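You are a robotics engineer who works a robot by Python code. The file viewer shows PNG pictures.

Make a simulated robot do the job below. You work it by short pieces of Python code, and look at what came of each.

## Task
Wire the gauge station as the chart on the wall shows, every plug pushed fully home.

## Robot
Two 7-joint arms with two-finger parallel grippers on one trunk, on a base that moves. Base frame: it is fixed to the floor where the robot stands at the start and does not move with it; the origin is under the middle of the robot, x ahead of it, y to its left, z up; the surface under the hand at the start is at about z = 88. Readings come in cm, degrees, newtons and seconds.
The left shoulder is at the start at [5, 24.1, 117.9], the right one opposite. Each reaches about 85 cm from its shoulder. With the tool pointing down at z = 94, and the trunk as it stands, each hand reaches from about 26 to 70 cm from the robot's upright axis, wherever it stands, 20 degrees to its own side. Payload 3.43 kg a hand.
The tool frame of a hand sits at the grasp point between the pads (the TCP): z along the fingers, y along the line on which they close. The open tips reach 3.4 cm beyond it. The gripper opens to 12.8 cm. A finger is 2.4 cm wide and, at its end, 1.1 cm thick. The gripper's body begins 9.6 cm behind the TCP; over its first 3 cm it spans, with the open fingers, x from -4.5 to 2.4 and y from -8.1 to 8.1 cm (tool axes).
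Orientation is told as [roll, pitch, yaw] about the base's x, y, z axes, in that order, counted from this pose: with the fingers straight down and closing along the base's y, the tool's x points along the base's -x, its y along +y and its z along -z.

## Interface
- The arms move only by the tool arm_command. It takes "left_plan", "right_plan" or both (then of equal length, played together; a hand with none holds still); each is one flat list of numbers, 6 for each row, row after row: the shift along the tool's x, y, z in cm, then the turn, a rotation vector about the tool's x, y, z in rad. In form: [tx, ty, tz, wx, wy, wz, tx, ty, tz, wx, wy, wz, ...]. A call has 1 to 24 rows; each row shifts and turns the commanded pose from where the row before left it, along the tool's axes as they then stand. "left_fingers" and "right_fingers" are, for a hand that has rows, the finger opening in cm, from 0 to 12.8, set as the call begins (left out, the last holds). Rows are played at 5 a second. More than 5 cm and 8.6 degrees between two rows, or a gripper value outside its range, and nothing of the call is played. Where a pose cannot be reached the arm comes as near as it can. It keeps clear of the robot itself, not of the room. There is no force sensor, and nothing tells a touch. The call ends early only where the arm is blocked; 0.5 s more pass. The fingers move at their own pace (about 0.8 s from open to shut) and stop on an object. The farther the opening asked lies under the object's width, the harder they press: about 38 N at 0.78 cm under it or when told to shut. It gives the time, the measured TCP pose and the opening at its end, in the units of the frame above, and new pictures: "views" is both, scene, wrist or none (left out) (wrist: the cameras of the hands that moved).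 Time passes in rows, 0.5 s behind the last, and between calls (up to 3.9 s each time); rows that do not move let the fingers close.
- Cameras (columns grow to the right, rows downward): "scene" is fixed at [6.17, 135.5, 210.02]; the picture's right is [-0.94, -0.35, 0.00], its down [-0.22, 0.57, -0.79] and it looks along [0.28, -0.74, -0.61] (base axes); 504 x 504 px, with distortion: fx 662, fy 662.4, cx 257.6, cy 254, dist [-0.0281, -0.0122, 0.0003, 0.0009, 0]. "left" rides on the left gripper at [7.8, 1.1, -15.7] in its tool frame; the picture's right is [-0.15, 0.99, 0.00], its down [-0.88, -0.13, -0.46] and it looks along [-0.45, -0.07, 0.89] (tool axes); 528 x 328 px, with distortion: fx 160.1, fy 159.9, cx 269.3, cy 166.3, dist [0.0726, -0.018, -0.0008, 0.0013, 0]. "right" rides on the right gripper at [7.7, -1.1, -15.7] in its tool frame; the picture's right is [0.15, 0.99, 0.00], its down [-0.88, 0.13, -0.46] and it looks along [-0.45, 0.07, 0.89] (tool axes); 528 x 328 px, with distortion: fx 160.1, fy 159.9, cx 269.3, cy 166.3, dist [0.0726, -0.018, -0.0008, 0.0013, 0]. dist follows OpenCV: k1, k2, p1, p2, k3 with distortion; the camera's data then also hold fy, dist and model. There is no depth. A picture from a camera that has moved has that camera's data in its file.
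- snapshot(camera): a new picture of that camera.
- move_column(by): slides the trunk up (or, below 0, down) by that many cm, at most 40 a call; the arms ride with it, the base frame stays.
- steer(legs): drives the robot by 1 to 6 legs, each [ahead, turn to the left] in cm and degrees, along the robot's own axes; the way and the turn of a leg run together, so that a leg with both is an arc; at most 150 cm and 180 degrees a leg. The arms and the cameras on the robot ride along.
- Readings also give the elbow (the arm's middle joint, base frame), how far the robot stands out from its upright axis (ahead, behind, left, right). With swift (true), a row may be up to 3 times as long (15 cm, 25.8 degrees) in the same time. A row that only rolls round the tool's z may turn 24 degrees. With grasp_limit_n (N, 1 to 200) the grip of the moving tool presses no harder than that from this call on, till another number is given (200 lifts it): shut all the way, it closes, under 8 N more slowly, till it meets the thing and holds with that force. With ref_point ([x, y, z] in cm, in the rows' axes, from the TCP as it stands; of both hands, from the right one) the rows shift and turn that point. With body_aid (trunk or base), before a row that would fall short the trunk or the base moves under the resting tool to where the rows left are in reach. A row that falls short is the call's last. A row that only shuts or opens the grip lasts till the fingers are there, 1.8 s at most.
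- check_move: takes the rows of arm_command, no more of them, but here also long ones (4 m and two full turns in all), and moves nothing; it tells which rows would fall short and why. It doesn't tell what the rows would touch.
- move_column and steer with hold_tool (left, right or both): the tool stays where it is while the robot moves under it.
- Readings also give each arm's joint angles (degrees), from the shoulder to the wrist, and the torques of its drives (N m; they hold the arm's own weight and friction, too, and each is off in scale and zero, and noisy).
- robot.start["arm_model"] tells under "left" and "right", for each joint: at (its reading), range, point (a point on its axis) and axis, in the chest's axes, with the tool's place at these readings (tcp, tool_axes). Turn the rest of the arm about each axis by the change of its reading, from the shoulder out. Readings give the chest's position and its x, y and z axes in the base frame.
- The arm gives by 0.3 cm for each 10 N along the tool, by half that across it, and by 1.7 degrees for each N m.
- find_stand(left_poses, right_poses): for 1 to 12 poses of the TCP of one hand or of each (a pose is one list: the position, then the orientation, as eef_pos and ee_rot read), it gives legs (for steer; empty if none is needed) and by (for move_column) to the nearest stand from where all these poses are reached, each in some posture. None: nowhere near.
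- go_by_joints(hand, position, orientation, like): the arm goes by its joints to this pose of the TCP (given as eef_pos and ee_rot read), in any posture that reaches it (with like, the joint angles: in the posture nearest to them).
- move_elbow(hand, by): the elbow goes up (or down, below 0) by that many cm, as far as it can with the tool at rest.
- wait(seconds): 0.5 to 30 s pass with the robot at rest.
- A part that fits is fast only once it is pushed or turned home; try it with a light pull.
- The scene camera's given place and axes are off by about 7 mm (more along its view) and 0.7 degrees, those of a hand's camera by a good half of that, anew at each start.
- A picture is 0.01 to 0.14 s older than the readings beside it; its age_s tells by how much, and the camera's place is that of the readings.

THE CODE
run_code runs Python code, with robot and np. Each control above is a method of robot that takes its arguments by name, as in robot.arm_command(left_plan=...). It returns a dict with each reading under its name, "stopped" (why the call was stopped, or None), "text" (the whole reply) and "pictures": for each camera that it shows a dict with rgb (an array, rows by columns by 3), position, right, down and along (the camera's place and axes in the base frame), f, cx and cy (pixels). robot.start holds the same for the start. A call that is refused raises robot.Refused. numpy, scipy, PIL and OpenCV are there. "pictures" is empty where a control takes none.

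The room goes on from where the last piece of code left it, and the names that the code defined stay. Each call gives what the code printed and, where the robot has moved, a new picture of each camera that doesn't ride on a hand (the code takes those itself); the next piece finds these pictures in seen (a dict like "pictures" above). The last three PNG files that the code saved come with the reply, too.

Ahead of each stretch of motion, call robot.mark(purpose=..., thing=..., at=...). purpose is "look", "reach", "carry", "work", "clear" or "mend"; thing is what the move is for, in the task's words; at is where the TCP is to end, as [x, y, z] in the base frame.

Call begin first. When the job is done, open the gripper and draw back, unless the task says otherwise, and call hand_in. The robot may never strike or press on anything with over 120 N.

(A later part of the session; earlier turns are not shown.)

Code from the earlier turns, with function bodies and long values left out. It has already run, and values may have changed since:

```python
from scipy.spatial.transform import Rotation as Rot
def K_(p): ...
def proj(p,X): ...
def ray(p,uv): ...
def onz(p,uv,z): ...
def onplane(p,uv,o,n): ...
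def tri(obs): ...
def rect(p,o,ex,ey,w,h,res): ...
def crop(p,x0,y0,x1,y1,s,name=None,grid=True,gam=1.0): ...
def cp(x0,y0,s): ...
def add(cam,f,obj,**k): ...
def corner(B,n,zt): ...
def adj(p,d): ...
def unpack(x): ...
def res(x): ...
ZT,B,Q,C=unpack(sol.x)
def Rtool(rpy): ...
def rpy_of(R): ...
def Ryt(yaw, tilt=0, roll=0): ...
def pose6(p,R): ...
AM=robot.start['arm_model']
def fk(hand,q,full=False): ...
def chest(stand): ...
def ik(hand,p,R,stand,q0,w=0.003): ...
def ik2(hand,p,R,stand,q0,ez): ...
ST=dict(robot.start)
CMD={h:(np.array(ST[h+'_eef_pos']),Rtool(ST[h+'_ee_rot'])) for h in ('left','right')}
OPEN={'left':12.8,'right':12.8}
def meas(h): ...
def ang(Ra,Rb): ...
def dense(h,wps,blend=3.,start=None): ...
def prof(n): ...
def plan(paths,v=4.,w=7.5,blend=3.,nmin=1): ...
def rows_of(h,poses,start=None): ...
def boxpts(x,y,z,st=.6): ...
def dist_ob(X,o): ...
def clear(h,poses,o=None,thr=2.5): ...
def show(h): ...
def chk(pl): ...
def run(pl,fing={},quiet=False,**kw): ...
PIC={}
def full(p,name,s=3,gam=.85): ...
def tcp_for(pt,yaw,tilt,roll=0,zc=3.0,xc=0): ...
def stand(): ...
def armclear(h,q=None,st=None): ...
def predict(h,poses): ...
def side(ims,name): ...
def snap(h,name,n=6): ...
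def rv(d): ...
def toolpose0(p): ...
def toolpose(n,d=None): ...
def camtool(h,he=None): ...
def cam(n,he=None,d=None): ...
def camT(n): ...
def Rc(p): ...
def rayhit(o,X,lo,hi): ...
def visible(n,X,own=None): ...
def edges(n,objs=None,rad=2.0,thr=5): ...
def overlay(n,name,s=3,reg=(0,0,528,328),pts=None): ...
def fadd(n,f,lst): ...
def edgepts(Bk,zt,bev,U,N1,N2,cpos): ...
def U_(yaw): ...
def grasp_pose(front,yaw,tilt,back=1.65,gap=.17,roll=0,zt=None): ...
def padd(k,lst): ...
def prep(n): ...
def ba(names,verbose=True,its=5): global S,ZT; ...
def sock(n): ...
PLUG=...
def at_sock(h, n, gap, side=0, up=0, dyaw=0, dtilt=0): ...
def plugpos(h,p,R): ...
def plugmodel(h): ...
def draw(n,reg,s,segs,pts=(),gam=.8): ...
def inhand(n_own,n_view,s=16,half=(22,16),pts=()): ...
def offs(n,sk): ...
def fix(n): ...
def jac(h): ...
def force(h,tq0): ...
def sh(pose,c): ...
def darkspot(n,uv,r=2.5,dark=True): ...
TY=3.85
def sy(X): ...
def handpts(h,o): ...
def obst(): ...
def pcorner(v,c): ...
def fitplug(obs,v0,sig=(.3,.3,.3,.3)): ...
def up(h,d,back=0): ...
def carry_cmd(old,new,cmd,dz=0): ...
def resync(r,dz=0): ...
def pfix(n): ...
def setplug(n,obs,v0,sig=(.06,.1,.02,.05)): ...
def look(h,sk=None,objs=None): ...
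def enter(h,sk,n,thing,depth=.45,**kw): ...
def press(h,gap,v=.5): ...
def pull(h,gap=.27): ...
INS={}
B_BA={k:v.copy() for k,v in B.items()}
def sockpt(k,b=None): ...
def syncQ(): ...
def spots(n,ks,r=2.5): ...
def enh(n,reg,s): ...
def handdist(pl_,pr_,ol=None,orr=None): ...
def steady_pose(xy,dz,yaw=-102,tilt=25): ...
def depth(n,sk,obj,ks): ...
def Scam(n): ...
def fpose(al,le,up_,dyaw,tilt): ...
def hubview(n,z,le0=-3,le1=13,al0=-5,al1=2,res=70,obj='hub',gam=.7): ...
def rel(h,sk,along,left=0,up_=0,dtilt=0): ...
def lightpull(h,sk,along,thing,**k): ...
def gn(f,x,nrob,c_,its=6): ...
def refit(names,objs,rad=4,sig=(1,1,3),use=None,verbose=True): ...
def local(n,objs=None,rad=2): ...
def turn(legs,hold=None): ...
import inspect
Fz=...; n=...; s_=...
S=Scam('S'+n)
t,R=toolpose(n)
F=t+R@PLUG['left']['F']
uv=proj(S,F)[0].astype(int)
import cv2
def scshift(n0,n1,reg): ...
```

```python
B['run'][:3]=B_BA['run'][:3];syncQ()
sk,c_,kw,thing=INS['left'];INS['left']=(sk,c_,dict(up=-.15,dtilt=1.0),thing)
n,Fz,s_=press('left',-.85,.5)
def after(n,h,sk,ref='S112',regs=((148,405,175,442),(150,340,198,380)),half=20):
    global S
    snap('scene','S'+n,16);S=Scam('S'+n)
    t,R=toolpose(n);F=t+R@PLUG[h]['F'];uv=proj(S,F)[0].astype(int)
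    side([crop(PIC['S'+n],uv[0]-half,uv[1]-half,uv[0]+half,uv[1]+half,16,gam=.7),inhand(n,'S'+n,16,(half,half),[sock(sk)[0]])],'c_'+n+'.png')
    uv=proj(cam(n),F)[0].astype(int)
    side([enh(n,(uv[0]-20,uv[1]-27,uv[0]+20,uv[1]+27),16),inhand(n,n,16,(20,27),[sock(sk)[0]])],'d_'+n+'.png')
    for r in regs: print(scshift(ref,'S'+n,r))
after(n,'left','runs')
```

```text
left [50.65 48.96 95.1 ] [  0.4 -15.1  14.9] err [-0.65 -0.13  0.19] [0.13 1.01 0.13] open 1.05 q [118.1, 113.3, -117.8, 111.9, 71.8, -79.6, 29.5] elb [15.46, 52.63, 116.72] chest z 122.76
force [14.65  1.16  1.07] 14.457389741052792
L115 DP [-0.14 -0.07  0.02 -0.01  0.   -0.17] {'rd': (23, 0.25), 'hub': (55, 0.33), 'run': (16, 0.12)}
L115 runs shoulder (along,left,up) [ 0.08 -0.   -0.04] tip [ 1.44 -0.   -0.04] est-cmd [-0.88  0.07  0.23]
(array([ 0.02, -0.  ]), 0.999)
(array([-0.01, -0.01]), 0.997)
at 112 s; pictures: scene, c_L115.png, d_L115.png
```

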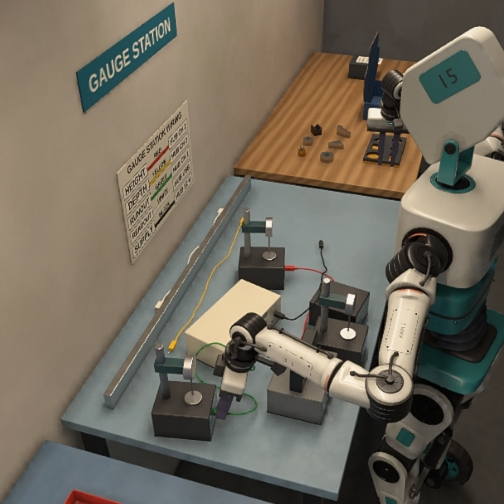

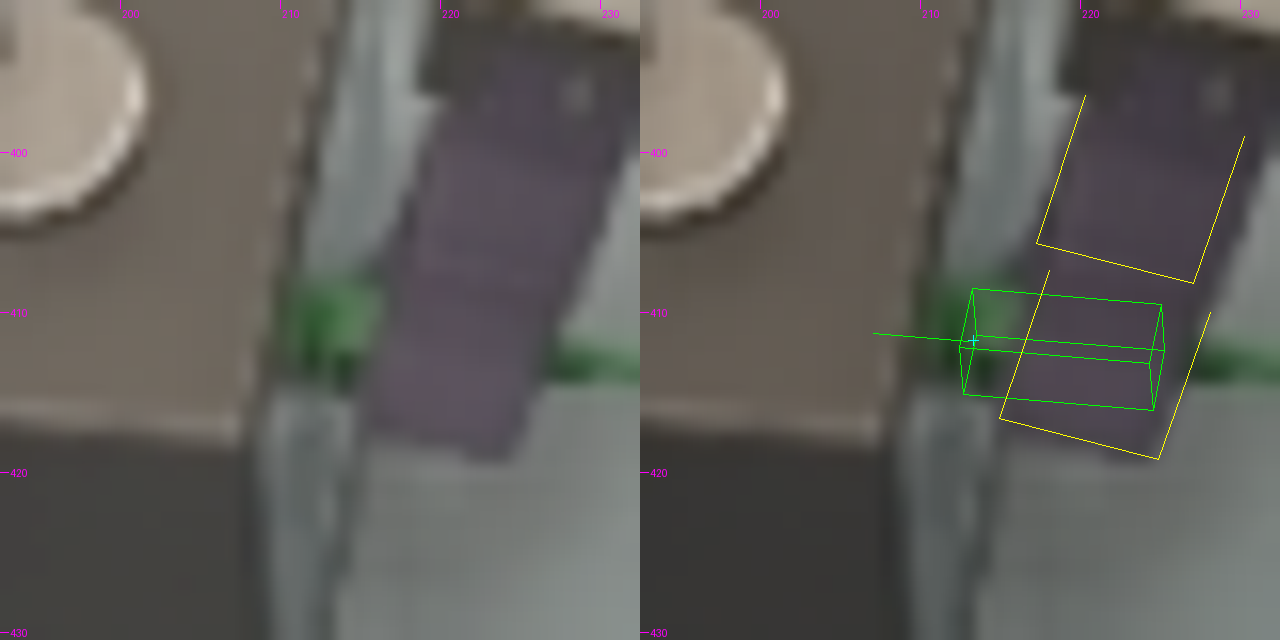

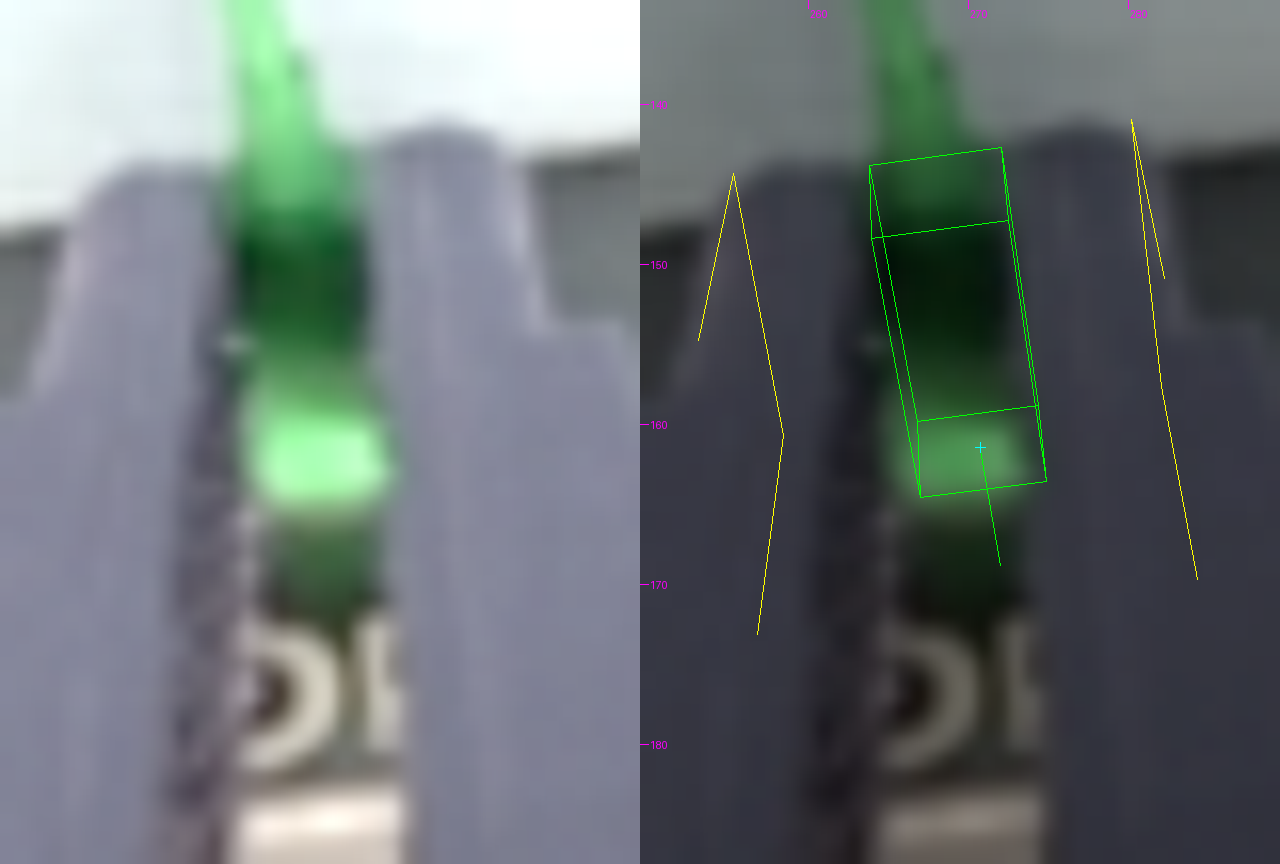

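```python
n0=n
n,Fz,s_=press('left',-1.07,.4)
after(n,'left','runs')
print(scshift(n0,n,(264,170,275,190)),scshift(n0,n,(288,135,310,150)))
```

```text
left [50.66 48.95 95.11] [  0.6 -14.7  15. ] err [-0.85 -0.2   0.2 ] [0.21 1.45 0.28] open 1.05 q [118.0, 112.8, -118.0, 111.5, 71.9, -79.7, 29.7] elb [15.87, 52.77, 116.89] chest z 122.7
force [20.72  0.99 -1.22] 20.278460613867697
L116 DP [-0.14 -0.04  0.01  0.02  0.03 -0.18] {'rd': (24, 0.29), 'hub': (55, 0.35), 'run': (17, 0.22)}
L116 runs shoulder (along,left,up) [ 0.08 -0.01 -0.08] tip [ 1.44 -0.01 -0.09] est-cmd [-1.1   0.06  0.19]
(array([ 0.02, -0.02]), 0.999)
(array([-0.01, -0.01]), 0.996)
(array([ 0.04, -0.1 ]), 0.995) (array([-0.18,  0.09]), 1.0)
at 113 s; pictures: scene, c_L116.png, d_L116.png
```

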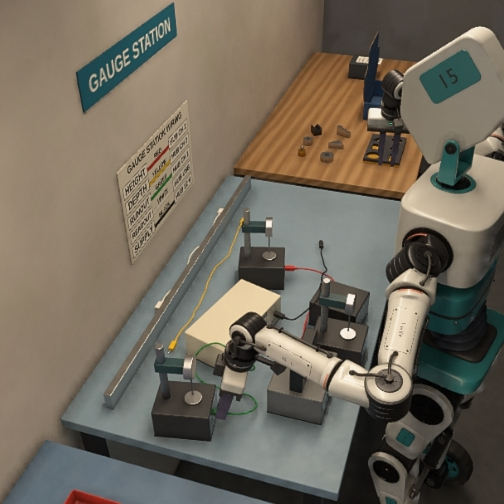

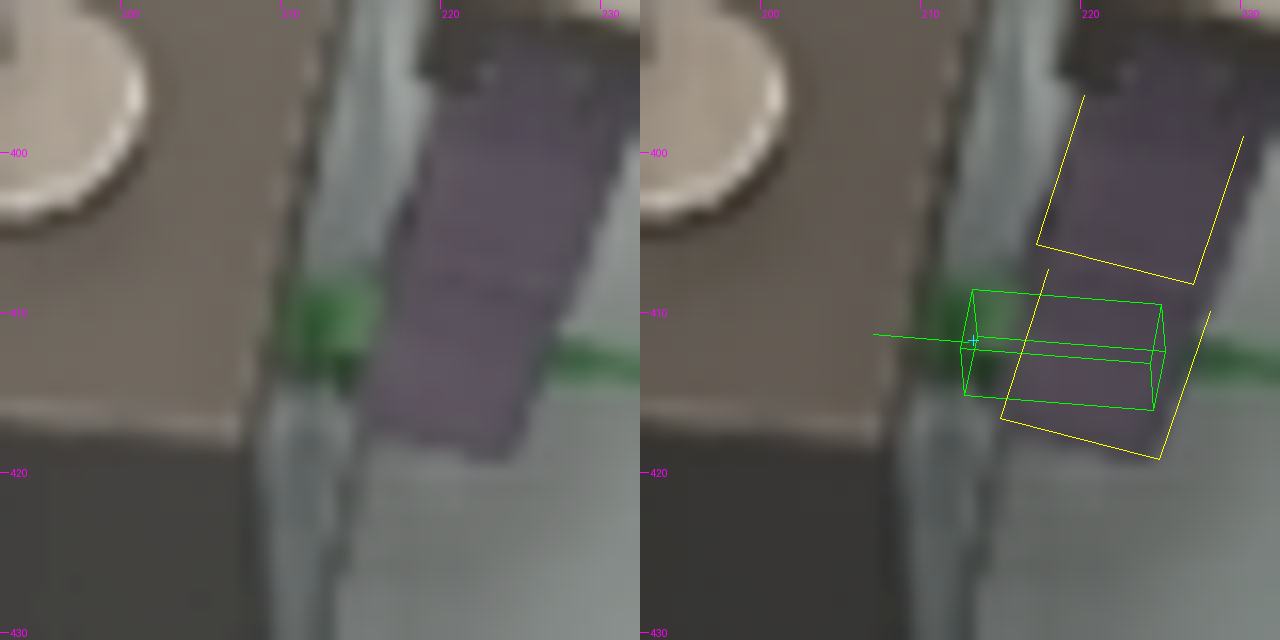

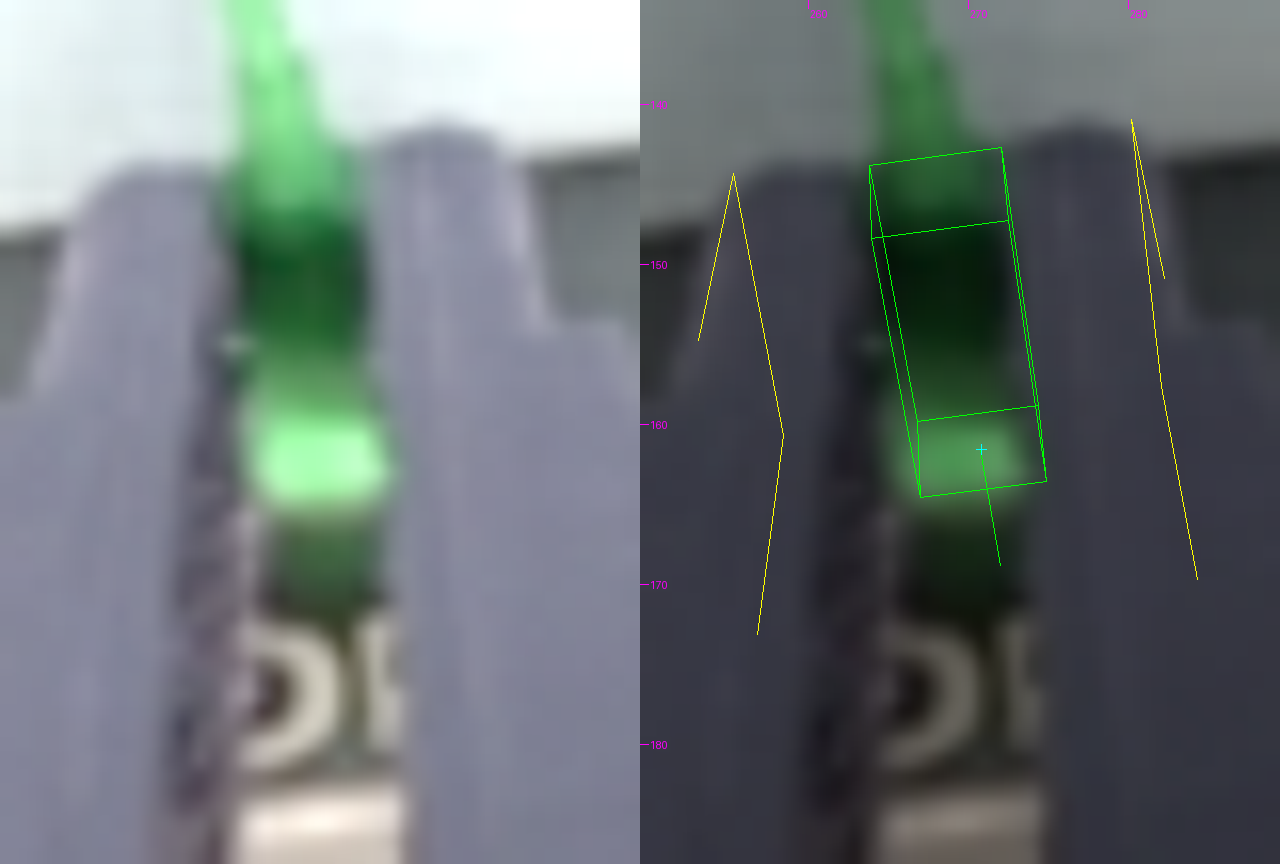

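```python
n=lightpull('left','runs',-1.17,'green plug in RUNOUT',up_=.1,dtilt=-1.0);local(n);offs(n,'runs');after(n,'left','runs')
print(scshift(n0,n,(264,170,275,190)),scshift('SL116','S'+n,(208,404,220,418)))
```

```text
left [50.64 48.95 95.09] [  0.4 -15.1  15.1] err [0.2  0.09 0.03] [0.39 0.05 0.33] open 1.05 q [118.3, 113.9, -117.1, 112.6, 71.6, -80.4, 29.7] elb [14.97, 52.67, 116.63] chest z 122.53
force [ 1.61 -4.48  0.51] 0.4083141144032905
L117 DP [-0.11 -0.03  0.02  0.06  0.04 -0.22] {'rd': (25, 0.36), 'hub': (54, 0.31), 'run': (17, 0.22)}
L117 runs shoulder (along,left,up) [ 0.08 -0.02 -0.14] tip [ 1.44 -0.02 -0.14] est-cmd [0.07 0.05 0.03]
(array([ 0.02, -0.02]), 0.999)
(array([-0.02, -0.  ]), 0.996)
(array([0.06, 0.08]), 0.997) (array([ 0.07, -0.01]), 0.984)
at 113 s; pictures: scene, c_L117.png, d_L117.png
```

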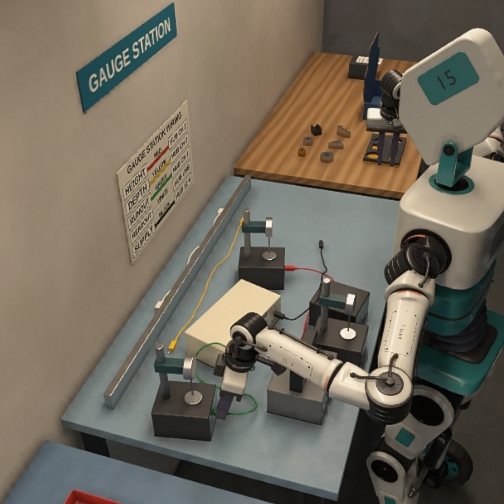

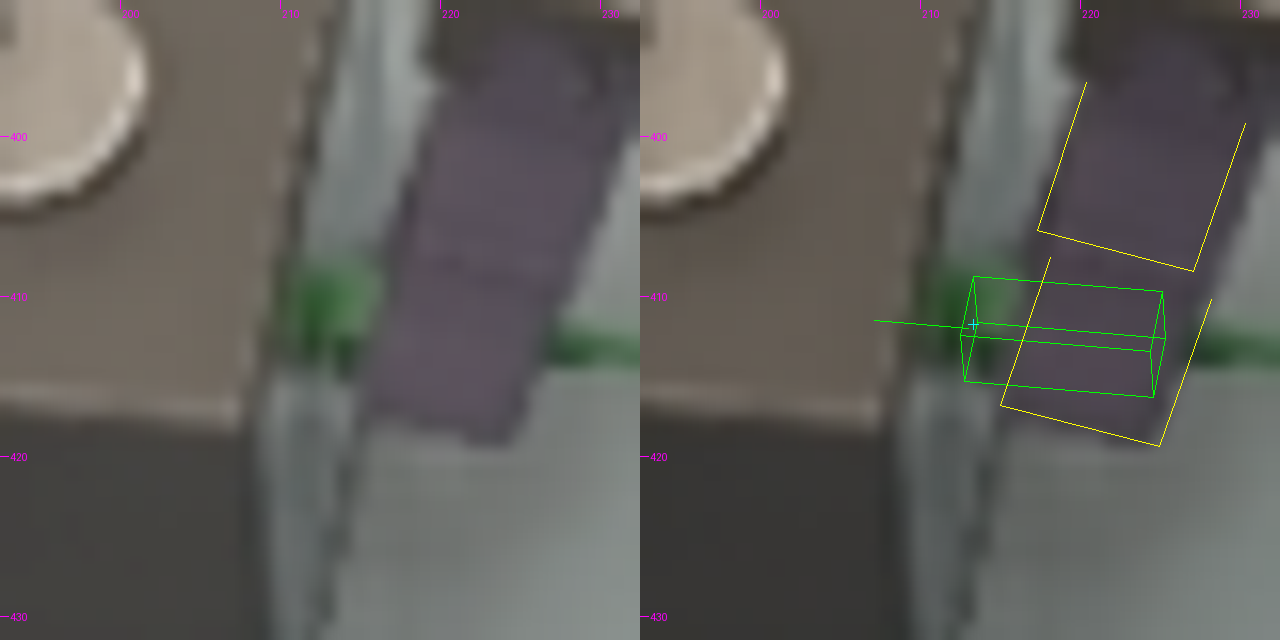

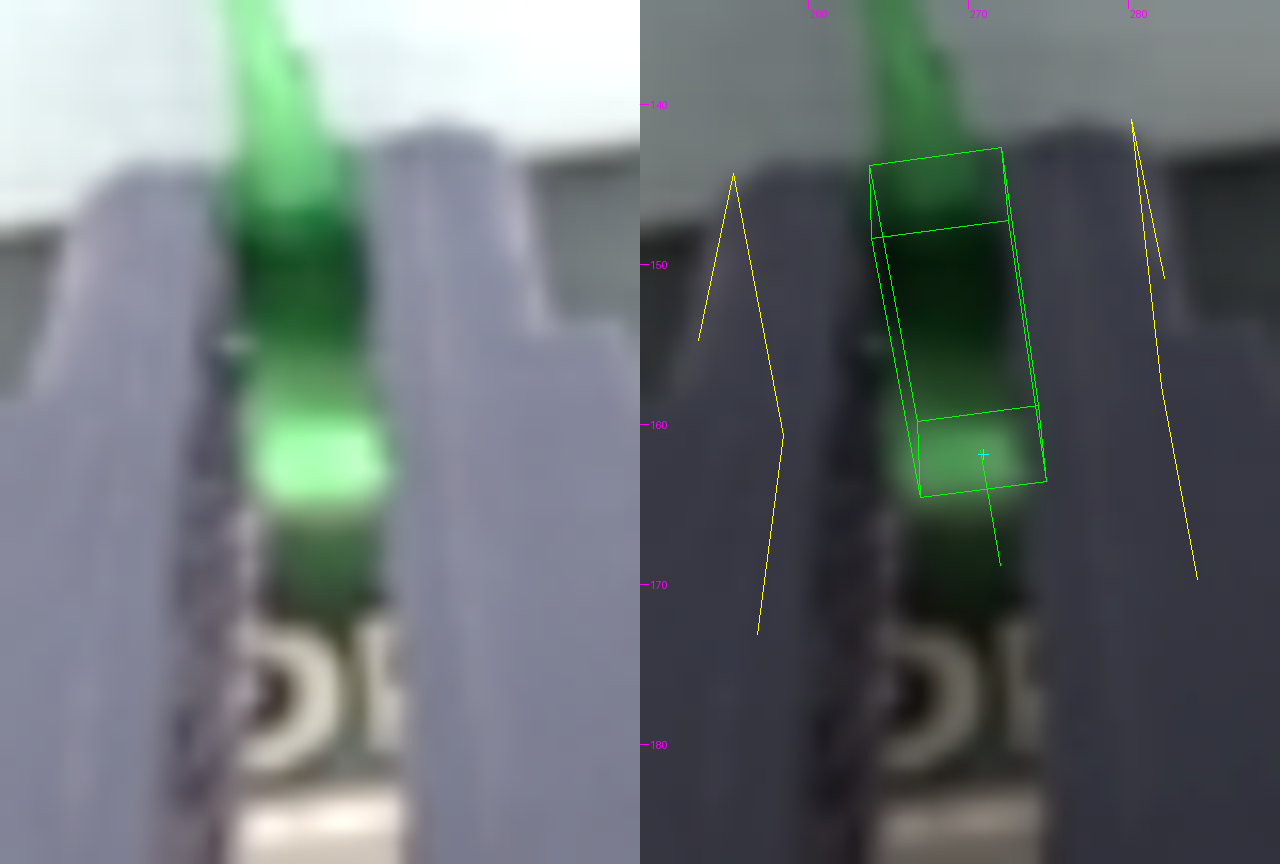

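```python
print({k:v for k,v in ST.items() if k not in('pictures','text')})
print(np.array(AM['left']['range']))
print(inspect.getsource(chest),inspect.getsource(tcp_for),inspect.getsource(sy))
def tb(s,y): return s*U_(TY)+y*U_(TY+90)
wf=tb(85.0,14.3)
g=grasp_pose(wf[:2],93.85,-3,1.9,.15,-4);print(g[0],g[1][:,2])
st=stand()
q0=[95,51,-120,50,97,-79,120]
for hd in (-25,-28,-31,-34,-37,-40):
    print(hd,[(cz,)+tuple(np.round(x,1) for x in (lambda r:(r[1],r[0][3]))(ik('left',*g,[st[0],st[1],hd,cz],q0))) for cz in (112,116,119,122.6)])
print(robot.find_stand(left_poses=[pose6(*g)]))
```

```text
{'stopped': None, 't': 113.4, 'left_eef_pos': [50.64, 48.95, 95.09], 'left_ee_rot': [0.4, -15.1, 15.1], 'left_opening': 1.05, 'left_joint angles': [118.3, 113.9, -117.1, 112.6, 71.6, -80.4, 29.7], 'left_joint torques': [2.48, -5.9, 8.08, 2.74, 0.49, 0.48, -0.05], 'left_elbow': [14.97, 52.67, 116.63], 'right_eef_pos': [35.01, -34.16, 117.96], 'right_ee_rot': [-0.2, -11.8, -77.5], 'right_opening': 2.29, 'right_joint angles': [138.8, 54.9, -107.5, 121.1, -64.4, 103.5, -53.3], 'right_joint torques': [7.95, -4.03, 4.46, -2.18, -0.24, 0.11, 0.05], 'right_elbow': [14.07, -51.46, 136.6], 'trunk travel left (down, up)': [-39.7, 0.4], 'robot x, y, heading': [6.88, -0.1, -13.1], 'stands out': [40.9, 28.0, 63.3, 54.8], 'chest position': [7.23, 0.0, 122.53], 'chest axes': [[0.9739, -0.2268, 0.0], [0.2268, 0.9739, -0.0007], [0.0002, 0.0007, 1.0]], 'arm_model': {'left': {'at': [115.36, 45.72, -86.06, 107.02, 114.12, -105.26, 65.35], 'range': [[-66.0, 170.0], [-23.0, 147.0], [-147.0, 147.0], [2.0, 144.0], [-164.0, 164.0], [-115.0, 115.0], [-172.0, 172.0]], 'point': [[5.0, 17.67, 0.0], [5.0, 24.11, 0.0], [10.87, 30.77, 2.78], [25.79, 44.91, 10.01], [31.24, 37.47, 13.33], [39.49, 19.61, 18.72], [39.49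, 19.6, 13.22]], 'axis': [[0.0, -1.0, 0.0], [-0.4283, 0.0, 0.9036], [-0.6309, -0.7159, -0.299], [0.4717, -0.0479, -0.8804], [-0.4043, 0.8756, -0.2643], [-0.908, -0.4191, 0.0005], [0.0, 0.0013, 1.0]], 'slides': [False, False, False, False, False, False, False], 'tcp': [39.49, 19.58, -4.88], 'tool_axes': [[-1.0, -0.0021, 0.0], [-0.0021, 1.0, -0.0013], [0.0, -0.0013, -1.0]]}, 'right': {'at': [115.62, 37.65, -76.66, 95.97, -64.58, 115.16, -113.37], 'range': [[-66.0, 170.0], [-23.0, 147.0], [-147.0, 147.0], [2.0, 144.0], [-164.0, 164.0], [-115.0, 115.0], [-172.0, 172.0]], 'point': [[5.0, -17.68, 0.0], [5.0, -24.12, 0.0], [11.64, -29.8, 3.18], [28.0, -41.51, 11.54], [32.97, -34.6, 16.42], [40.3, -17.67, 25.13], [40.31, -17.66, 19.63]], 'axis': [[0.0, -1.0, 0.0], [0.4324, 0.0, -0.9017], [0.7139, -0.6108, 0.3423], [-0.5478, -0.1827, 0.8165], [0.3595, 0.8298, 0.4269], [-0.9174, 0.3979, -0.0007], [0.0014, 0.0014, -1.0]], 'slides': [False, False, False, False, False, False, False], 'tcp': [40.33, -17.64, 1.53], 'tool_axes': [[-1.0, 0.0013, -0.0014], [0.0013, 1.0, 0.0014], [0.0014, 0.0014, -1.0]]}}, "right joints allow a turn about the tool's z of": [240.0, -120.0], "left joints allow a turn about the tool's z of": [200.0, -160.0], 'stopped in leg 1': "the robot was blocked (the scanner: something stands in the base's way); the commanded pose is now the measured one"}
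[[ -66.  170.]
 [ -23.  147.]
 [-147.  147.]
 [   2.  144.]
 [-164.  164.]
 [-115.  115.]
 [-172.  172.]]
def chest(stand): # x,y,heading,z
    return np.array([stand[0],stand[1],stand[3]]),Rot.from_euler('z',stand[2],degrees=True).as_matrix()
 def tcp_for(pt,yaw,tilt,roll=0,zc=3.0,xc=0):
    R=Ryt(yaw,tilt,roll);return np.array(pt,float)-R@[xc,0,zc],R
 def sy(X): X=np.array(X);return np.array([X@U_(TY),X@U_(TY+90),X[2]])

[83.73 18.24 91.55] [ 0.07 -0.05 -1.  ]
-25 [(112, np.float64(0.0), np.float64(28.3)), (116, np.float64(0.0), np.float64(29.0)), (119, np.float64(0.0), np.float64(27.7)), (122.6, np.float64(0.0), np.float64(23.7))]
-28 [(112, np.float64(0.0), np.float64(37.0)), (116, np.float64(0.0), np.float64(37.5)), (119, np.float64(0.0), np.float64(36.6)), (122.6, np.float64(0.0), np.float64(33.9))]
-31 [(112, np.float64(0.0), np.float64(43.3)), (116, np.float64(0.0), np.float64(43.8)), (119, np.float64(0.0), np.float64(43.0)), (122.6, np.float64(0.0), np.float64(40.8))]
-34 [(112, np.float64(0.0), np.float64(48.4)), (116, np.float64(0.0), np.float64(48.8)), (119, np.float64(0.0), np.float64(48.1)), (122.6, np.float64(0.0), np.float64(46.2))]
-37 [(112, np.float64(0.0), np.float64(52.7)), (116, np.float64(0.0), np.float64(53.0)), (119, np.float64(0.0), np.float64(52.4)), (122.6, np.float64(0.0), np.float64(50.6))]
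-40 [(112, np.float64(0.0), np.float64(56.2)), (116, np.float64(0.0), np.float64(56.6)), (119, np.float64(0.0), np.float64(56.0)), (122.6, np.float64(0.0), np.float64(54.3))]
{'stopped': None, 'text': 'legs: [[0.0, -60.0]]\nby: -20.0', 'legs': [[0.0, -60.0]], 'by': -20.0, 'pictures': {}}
at 113 s; pictures: scene
```

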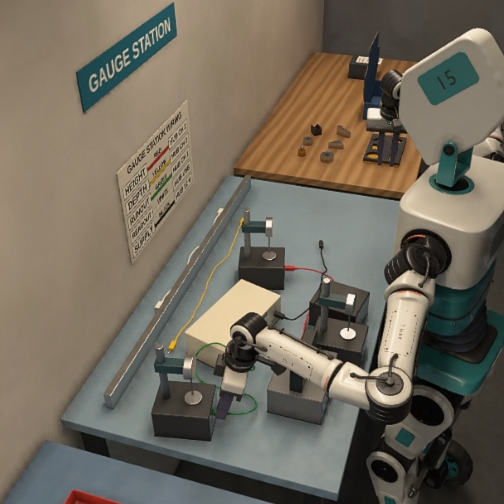

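```python
def equiv(pose,hd,dx=0,dz=0):
    # pose as the robot now would have to take it, were it standing at heading hd (dx further along base x, trunk dz higher)
    st=stand();Rz=Rot.from_euler('z',st[2]-hd,degrees=True).as_matrix();o=np.array([st[0],st[1],0])
    return o+Rz@(pose[0]-o-[dx,0,dz]),Rz@pose[1]
for hd in (-25,-28,-31,-34,-38):
  for dz in (0,-6):
    seq=[up('left',20,3),equiv((np.array([70,22,118.]),Ryt(70,10)),hd,0,dz),equiv((g[0]+[0,0,12],g[1]),hd,0,dz),equiv(g,hd,0,dz)]
    print(hd,dz,robot.check_move(left_plan=rows_of('left',seq))['text'][:400],'|',robot.find_stand(left_poses=[pose6(*seq[-1])])['text'].replace('\n',' '))
```

```text
-25 0 every row is in reach | legs: [[0.0, -71.6], [-23.72, 0.0], [0.0, 11.6]] by: -20.0
-25 -6 left hand would fall short: row 3, 4 (row 3: joint 1, 2 at its end (1 is at the shoulder); short by 1.8 cm and 2.0 degrees; another posture of the arm reaches the last pose; with body_aid the robot looks for a place from which the rows are in reach) | legs: [[0.0, -71.6], [-23.72, 0.0], [0.0, 11.6]] by: -20.0
-28 0 every row is in reach | legs: [[0.0, -71.6], [-23.72, 0.0], [0.0, 11.6]] by: -20.0
-28 -6 left hand would fall short: row 4 (row 4: joint 1, 2 at its end (1 is at the shoulder); short by 3.1 cm and 0.0 degrees; another posture of the arm reaches the last pose; with body_aid the robot looks for a place from which the rows are in reach) | legs: [[0.0, -71.6], [-23.72, 0.0], [0.0, 11.6]] by: -20.0
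-31 0 left hand would fall short: row 4 (row 4: joint 1, 5 at its end (1 is at the shoulder); short by 5.0 cm and 0.0 degrees; another posture of the arm reaches the last pose; with body_aid the robot looks for a place from which the rows are in reach) | legs: [[0.0, -71.6], [-23.72, 0.0], [0.0, 11.6]] by: -20.0
-31 -6 every row is in reach | legs: [[0.0, -63.4], [-16.77, 0.0], [0.0, 48.4]] by: 0.0
-34 0 left hand would fall short: row 4 (row 4: joint 1, 5 at its end (1 is at the shoulder); short by 2.1 cm and 0.0 degrees; another posture of the arm reaches the last pose; with body_aid the robot looks for a place from which the rows are in reach) | legs: [[0.0, -63.4], [-16.77, 0.0], [0.0, 48.4]] by: 0.0
-34 -6 every row is in reach | legs: [[0.0, -63.4], [-16.77, 0.0], [0.0, 48.4]] by: 0.0
-38 0 every row is in reach | legs: [[0.0, -63.4], [-16.77, 0.0], [0.0, 48.4]] by: 0.0
-38 -6 every row is in reach | legs: [[0.0, -63.4], [-16.77, 0.0], [0.0, 48.4]] by: 0.0
at 113 s; pictures: scene
```

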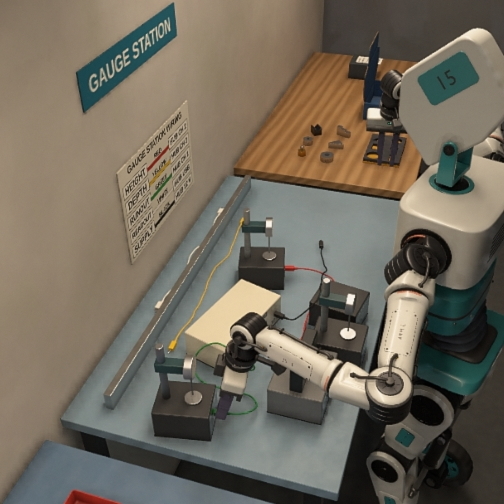

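```python
p0,R0=CMD['left']
wps=[(p0-R0[:,2]*5,R0),(p0-R0[:,2]*10+[-1,-1,1],Ryt(22,15)),(np.array([50,44,116.]),Ryt(55,12)),(np.array([59,42,117.5]),Ryt(96,6))]
pl=plan({'left':wps},v=4.3,w=8.3,blend=3);OPEN['left']=2.6
chk(pl);predict('left',pl['left'])
pl['left']=[CMD['left']]*2+pl['left']
robot.mark(purpose='clear',thing='green plug in RUNOUT',at=list(map(float,wps[-1][0])))
run(pl,{'left':2.6})
n,=look('left');full(PIC[n],'a_'+n+'.png')
snap('scene','S'+n,16);crop(PIC['S'+n],140,320,290,450,8,'s_'+n+'.png',gam=.8)
```

```text
rows 14
every row is in reach
left {('finger', 'run'): (1.08, 0)}
pred left [-16. 123.  17.  82. 116. -94. 111.] 0.0 [ 30.  46. 139.] {}
left [ 58.99  41.82 117.74] [ 0.4 -6.1 95.6] err [-0.01 -0.18  0.24] [ 0.06  0.41 -0.36] open 2.56 q [-17.8, 122.2, 19.7, 81.1, 114.7, -96.1, 110.9] elb [30.29, 45.82, 138.12] chest z 122.6
L118 DP [-0.   -0.08 -0.09  0.02 -0.05 -0.18] {'rd': (57, 0.21), 'hub': (29, 0.33), 'run': (47, 0.19), 'disp': (31, 0.21)}
at 118 s; pictures: scene, a_L118.png, s_L118.png
```

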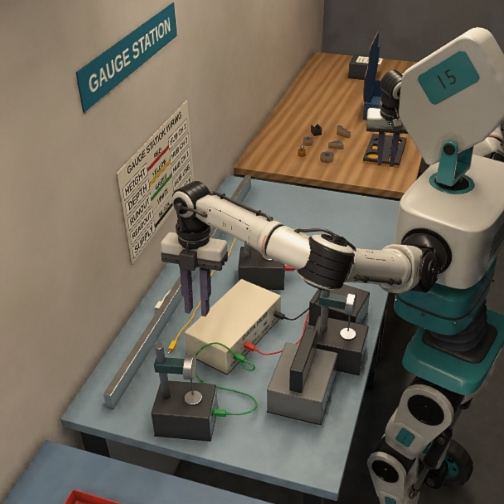

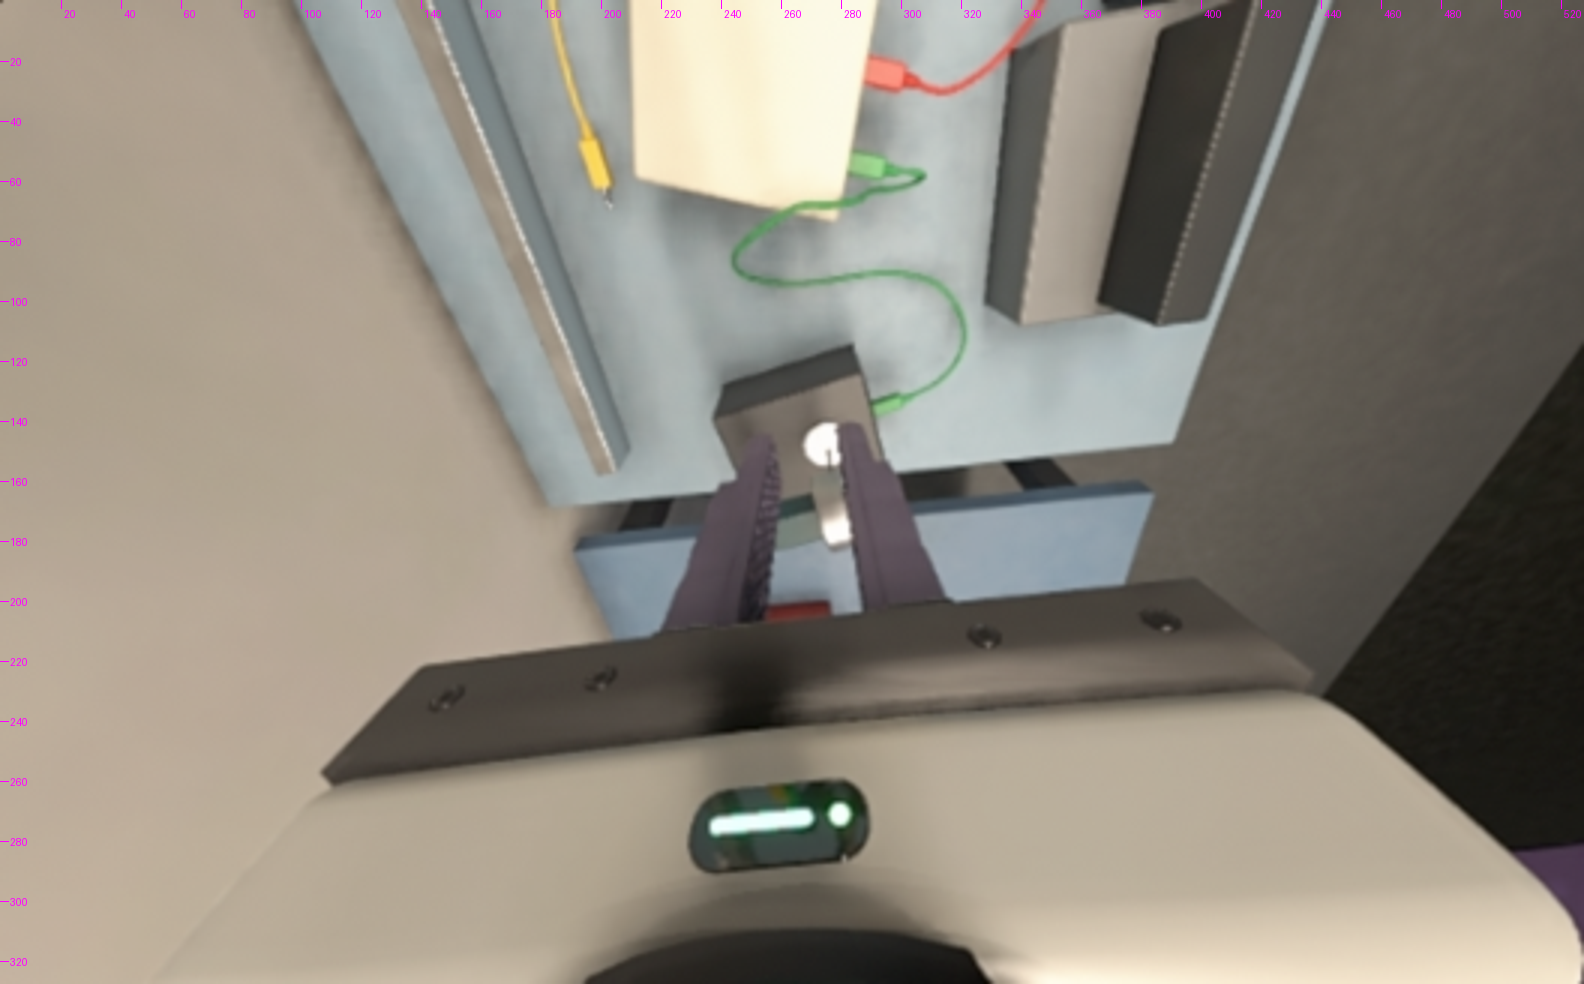

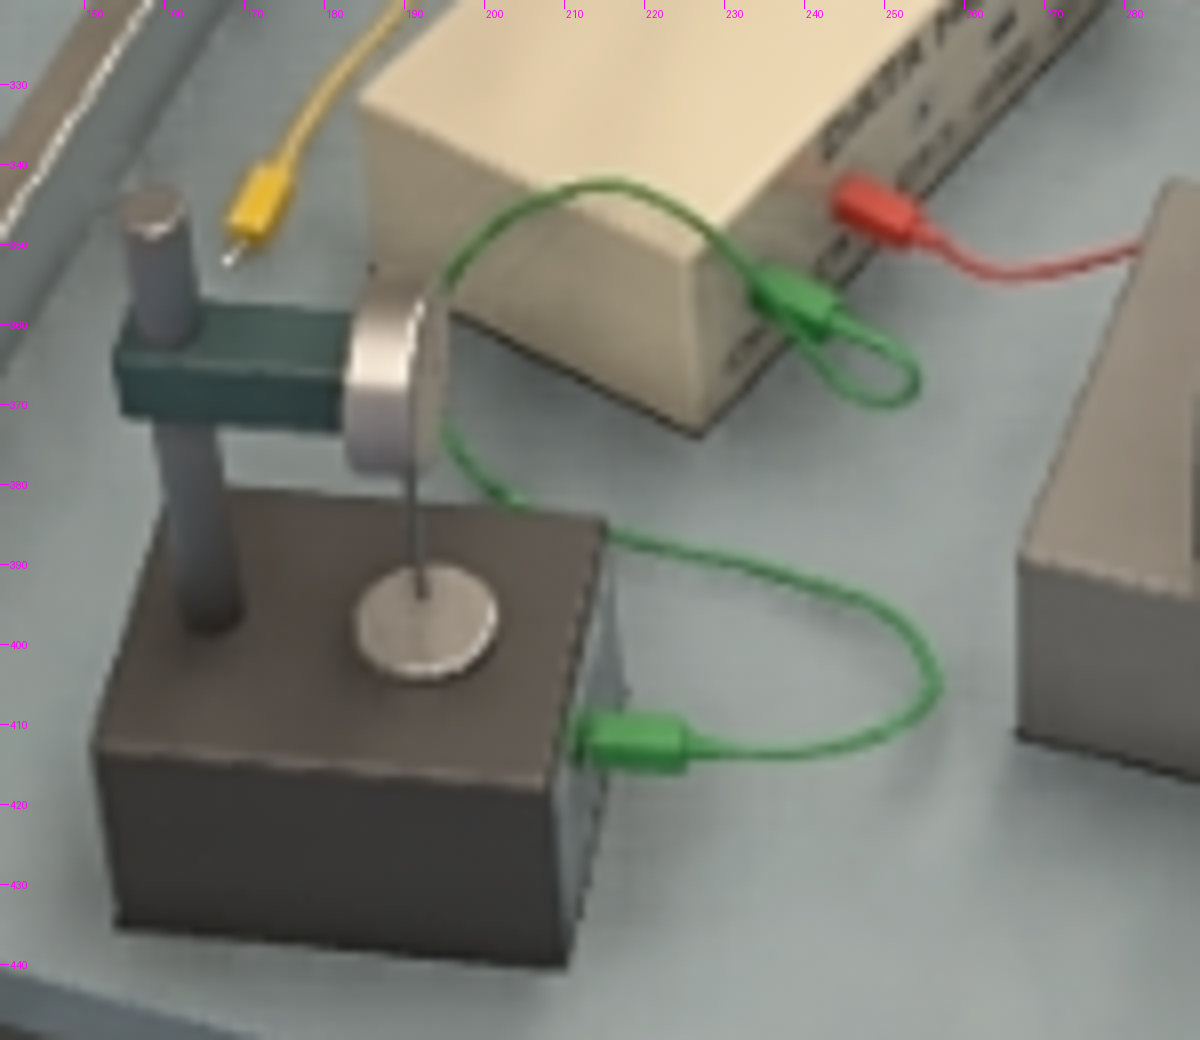

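```python
for hd in (-28,-32,-36):
  for dz in (0,):
    seq=[equiv((np.array([80,19,110.]),Ryt(90,0,-4)),hd,0,dz),equiv((g[0]+[0,0,10],g[1]),hd,0,dz),equiv(g,hd,0,dz)]
    print(hd,dz,robot.check_move(left_plan=rows_of('left',seq))['text'][:400])
    q=np.array(ST['left_joint angles'])
    for p,R in plan({'left':seq})['left']:
        q,e,el=ik('left',p,R,stand(),q)
    print(np.round(q),e,el)
```

```text
-28 0 left hand would fall short: row 3 (row 3: joint 1, 2 at its end (1 is at the shoulder); short by 8.6 cm and 0.0 degrees; another posture of the arm reaches the last pose; with body_aid the robot looks for a place from which the rows are in reach)
[-64. 145.   3.  58. 162. -47. 101.] 3.8821335644553217 [ 44.43  33.91 131.96]
-32 0 left hand would fall short: row 3 (row 3: joint 1, 5 at its end (1 is at the shoulder); short by 3.8 cm and 0.0 degrees; another posture of the arm reaches the last pose; with body_aid the robot looks for a place from which the rows are in reach)
[-64. 140.   1.  57. 162. -49. 100.] 2.4881564460267285 [ 43.55  36.17 131.29]
-36 0 left hand would fall short: row 3 (row 3: joint 1, 5 at its end (1 is at the shoulder); short by 0.5 cm and 0.0 degrees; another posture of the arm reaches the last pose; with body_aid the robot looks for a place from which the rows are in reach)
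[-64. 135.   0.  54. 161. -51.  99.] 1.1319144397745378 [ 42.36  38.61 130.46]
at 118 s; pictures: scene
```

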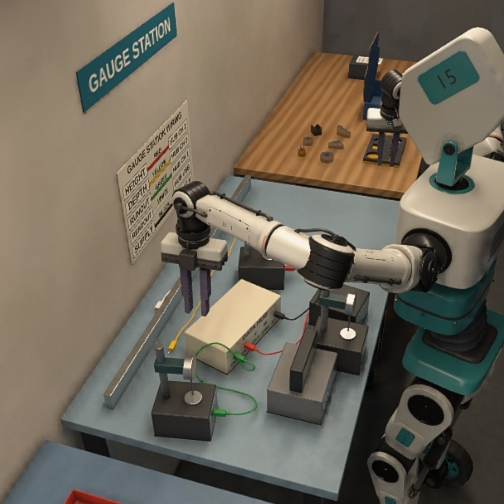

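```python
def simpath(h,start,wps,st,q,verbose=True):
    keep=CMD[h];CMD[h]=start
    try: P=plan({h:wps})[h]
    finally: CMD[h]=keep
    rg=np.array(AM[h]['range']);worst=0;mm=99;ac={};mj=None
    for p,R in P:
        q,e,el=ik(h,p,R,st,q);worst=max(worst,e);m=np.minimum(q-rg[:,0],rg[:,1]-q)
        if m.min()<mm: mm=m.min();mj=m.argmin()+1
        for k,d in armclear(h,q,st).items(): ac[k]=min(d,ac.get(k,9))
    if verbose: print('  q',np.round(q),'err',round(worst,2),'margin',round(mm),'j',mj,'elb',np.round(el),ac,clear(h,P))
    return q,P[-1]
def ride(pose,st0,st1):
    Rz=Rot.from_euler('z',st1[2]-st0[2],degrees=True).as_matrix()
    return np.array([st1[0],st1[1],st1[3]])+Rz@(pose[0]-[st0[0],st0[1],st0[3]]),Rz@pose[1]
st0=stand();A=lambda *x:np.array(x,float)
PLUG['left']=dict(F=np.array([-1.9,0,3.05]),tilt=-3,roll=0,pin=1.2)
for nm,q0,dz in (('B',np.array(ST['left_joint angles']),-9),('A',A(130,58,-130,81,100,-96,110),0)):
    print(nm);st1=[st0[0],st0[1],-32,st0[3]+dz];p=ride(CMD['left'],st0,st1);q=ik('left',*p,st1,q0)[0]
    q,p=simpath('left',p,[(g[0]+[-.7,0,12],g[1]),g],st1,q)
    q,p=simpath('left',p,[(g[0]+[-.6,0,9],g[1]),(A(81.5,18,114),Ryt(88,15)),(A(79,18,132),Ryt(52,48)),(A(78,19,151+dz),Ryt(10,70))],st1,q)
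    st2=[st0[0],st0[1],-13,st0[3]];p=ride(p,st1,st2);print(p[0])
    for yw in (20,50,80):
        q1,p1=simpath('left',p,[(A(46,44,151),Ryt((yw+29)/2,68)),(A(33,52,151)-3.3*U_(yw),Ryt(yw,65))],st2,q)
        q1,p1=simpath('left',p1,[(A(33,52,141)-3.3*U_(yw),Ryt(yw,60)),(A(45,44,125),Ryt(yw*.6,35)),(A(48,28,112),Ryt(0,8)),(at_sock('left','USB',2)[0]+[0,0,8],at_sock('left','USB',2)[1]),at_sock('left','USB',2)],st2,q1)
```

```text
B
  q [-64. 135.  22.  44. 142. -69. 106.] err 0.0 margin 2 j 1 elb [ 53.  24. 122.] {('upper', 'deppost'): -0.3, ('upper', 'depdial'): 0.4, ('upper', 'deparm'): 2.4, ('fore', 'wall'): 4.4} {('body', 'wall'): (0.81, 8), ('finger', 'rail'): (-0.4, 8), ('finger', 'table'): (-0.02, 8)}
  q [-26. 123.  72.  82.  58. -91.  47.] err 1.1 margin 2 j 1 elb [ 45.  34. 130.] {('upper', 'deppost'): 0.1, ('upper', 'depdial'): 0.5, ('upper', 'deparm'): 2.6, ('fore', 'wall'): 4.5} {('finger', 'rail'): (0.08, 0), ('finger', 'table'): (1.57, 0), ('body', 'wall'): (0.92, 0)}
[ 67.84  41.07 151.  ]
  q [  67.  126.   19.   94.   98. -113.   19.] err 0.0 margin 2 j 6 elb [  7.  50. 132.] {} {}
  q [ 59.  64. -62. 121.  81. -98.  56.] err 0.0 margin 2 j 6 elb [ 37.  45. 116.] {} {('cam', 'deppost'): (2.2, 20)}
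  q [  56.  137.   15.  106.   89. -113.   45.] err 0.0 margin 2 j 6 elb [  4.  46. 137.] {} {}
  q [  52.   61.  -53.  121.   79. -102.   55.] err 0.0 margin 2 j 6 elb [ 36.  45. 114.] {} {('cam', 'deppost'): (2.2, 19)}
  q [  42.  145.    6.  108.   80. -113.   69.] err 4.6 margin 2 j 6 elb [  6.  43. 143.] {} {}
  q [-45. 134.  24. 121. 108. -53.  52.] err 4.35 margin 2 j 6 elb [ 39.  39. 137.] {} {('cam', 'deppost'): (2.2, 21)}
A
  q [  94.   51. -124.   41.  117.  -68.  110.] err 0.0 margin 8 j 6 elb [ 54.  26. 123.] {('fore', 'wall'): 4.4} {('body', 'wall'): (0.81, 9), ('finger', 'rail'): (-0.4, 9), ('finger', 'table'): (-0.02, 9)}
  q [ 168.   53. -130.   82.   68.  -82.   51.] err 0.0 margin 2 j 1 elb [ 41.  35. 142.] {('fore', 'wall'): 4.5} {('finger', 'rail'): (0.08, 0), ('finger', 'table'): (1.57, 0), ('body', 'wall'): (0.92, 0)}
[ 67.84  41.07 151.  ]
  q [  70.  136.    6.   94.  107. -102.   16.] err 9.49 margin 2 j 6 elb [  2.  48. 132.] {} {}
  q [  53.   62.  -55.  121.   79. -102.   55.] err 0.0 margin 3 j 6 elb [ 36.  45. 114.] {} {('cam', 'deppost'): (2.2, 20)}
  q [  58.  145.    8.  106.   95. -105.   45.] err 14.73 margin 2 j 6 elb [  1.  44. 138.] {} {}
  q [  52.   61.  -53.  121.   79. -102.   55.] err 0.0 margin 2 j 6 elb [ 36.  45. 114.] {} {('cam', 'deppost'): (2.2, 19)}
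  q [ 168.   89.  -93.  114.    6. -113.   20.] err 20.0 margin 2 j 6 elb [ 25.  52. 125.] {} {}
  q [-45. 134.  24. 121. 108. -53.  52.] err 4.35 margin 2 j 6 elb [ 39.  39. 137.] {} {('cam', 'deppost'): (2.2, 21)}
at 118 s; pictures: none, as the robot has not moved
```

```python
def jsim(h,q0,q1,st):
    o,Rb=chest(st);P=[];ac={}
    for t in np.linspace(0,1,21):
        q=q0+(q1-q0)*t;p,R=fk(h,q);P.append((o+Rb@p,Rb@R))
        for k,d in armclear(h,q,st).items(): ac[k]=min(d,ac.get(k,9))
    X=np.array([p for p,R in P]);print('   tcp range',X.min(0).round(),X.max(0).round(),ac,clear(h,P,thr=8));return X
q0=np.array(ST['left_joint angles'])
st1=[st0[0],st0[1],-32,st0[3]]
for nm,st,tg in (('after',st1,(A(76,19,116),Ryt(88,2,-2))),('before',st0,ride((A(76,19,118),Ryt(88,2,-2)),st1,st0))):
  for like in (A(130,58,-135,70,100,-96,110),A(110,60,-120,70,90,-96,110),A(145,55,-140,70,110,-96,110)):
    q1,e,el=ik('left',*tg,st,like);print(nm,tg[0].round(),q1.round(),round(e,2),el.round());X=jsim('left',q0,q1,st)
print(X[::2].round())
```

```text
after [ 76.  19. 116.] [ 135.   58. -130.   64.  107.  -98.  119.] 0.0 [ 49.  32. 134.]
   tcp range [ 67.  18. 101.] [ 76.  35. 118.] {} {('finger', 'hub'): (2.28, 11), ('body', 'wall'): (7.87, 19)}
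after [ 76.  19. 116.] [ 124.   61. -111.   64.   98. -105.  120.] 0.0 [ 50.  32. 131.]
   tcp range [ 67.  19. 103.] [ 76.  35. 118.] {} {('finger', 'hub'): (4.31, 12), ('body', 'wall'): (7.89, 19)}
after [ 76.  19. 116.] [ 140.   55. -141.   64.  113.  -95.  117.] 0.0 [ 48.  31. 136.]
   tcp range [ 67.  16. 100.] [ 76.  34. 118.] {} {('finger', 'hub'): (1.16, 11), ('body', 'wall'): (7.86, 19)}
before [ 66.  40. 118.] [ 136.   56. -130.   61.  108. -101.  118.] 0.0 [ 36.  43. 135.]
   tcp range [ 52.  38. 102.] [ 66.  52. 118.] {} {('finger', 'rundial'): (-1.0, 11), ('finger', 'runpost'): (2.65, 12), ('finger', 'runarm'): (-0.34, 11), ('body', 'runpost'): (-0.83, 12), ('finger', 'run'): (2.01, 11), ('body', 'rundial'): (-0.23, 12), ('body', 'runarm'): (0.08, 12), ('wrist', 'runpost'): (2.09, 13), ('wrist', 'rundial'): (4.77, 11), ('wrist', 'runarm'): (5.66, 12), ('cam', 'runpost'): (7.01, 12), ('finger', 'hub'): (5.75, 14)}
before [ 66.  40. 118.] [ 126.   59. -111.   61.   98. -107.  119.] 0.0 [ 37.  44. 132.]
   tcp range [ 53.  40. 104.] [ 66.  53. 118.] {} {('finger', 'rundial'): (-1.0, 10), ('finger', 'runpost'): (1.59, 13), ('finger', 'runarm'): (-0.47, 11), ('body', 'runpost'): (-0.54, 13), ('finger', 'run'): (3.94, 12), ('body', 'rundial'): (2.32, 12), ('body', 'runarm'): (3.02, 13), ('wrist', 'runpost'): (4.85, 13), ('wrist', 'rundial'): (7.41, 12)}
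before [ 66.  40. 118.] [ 140.   54. -140.   61.  114.  -97.  116.] 0.0 [ 36.  43. 137.]
   tcp range [ 52.  37. 101.] [ 66.  52. 118.] {} {('finger', 'rundial'): (-1.0, 9), ('finger', 'runpost'): (3.39, 11), ('finger', 'runarm'): (-0.15, 10), ('body', 'runpost'): (-0.85, 11), ('body', 'rundial'): (-1.0, 11), ('finger', 'run'): (1.21, 10), ('body', 'runarm'): (-1.1, 11), ('wrist', 'runpost'): (0.87, 12), ('wrist', 'rundial'): (2.99, 11), ('wrist', 'runarm'): (3.85, 12), ('cam', 'runpost'): (5.62, 11), ('finger', 'hub'): (3.68, 13), ('cam', 'rundial'): (7.81, 11)}
[[ 59.  42. 118.]
 [ 56.  48. 116.]
 [ 53.  51. 113.]
 [ 52.  52. 108.]
 [ 53.  49. 104.]
 [ 55.  45. 101.]
 [ 58.  41. 101.]
 [ 61.  38. 102.]
 [ 63.  37. 105.]
 [ 65.  37. 111.]
 [ 66.  40. 118.]]
at 118 s; pictures: none, as the robot has not moved
```

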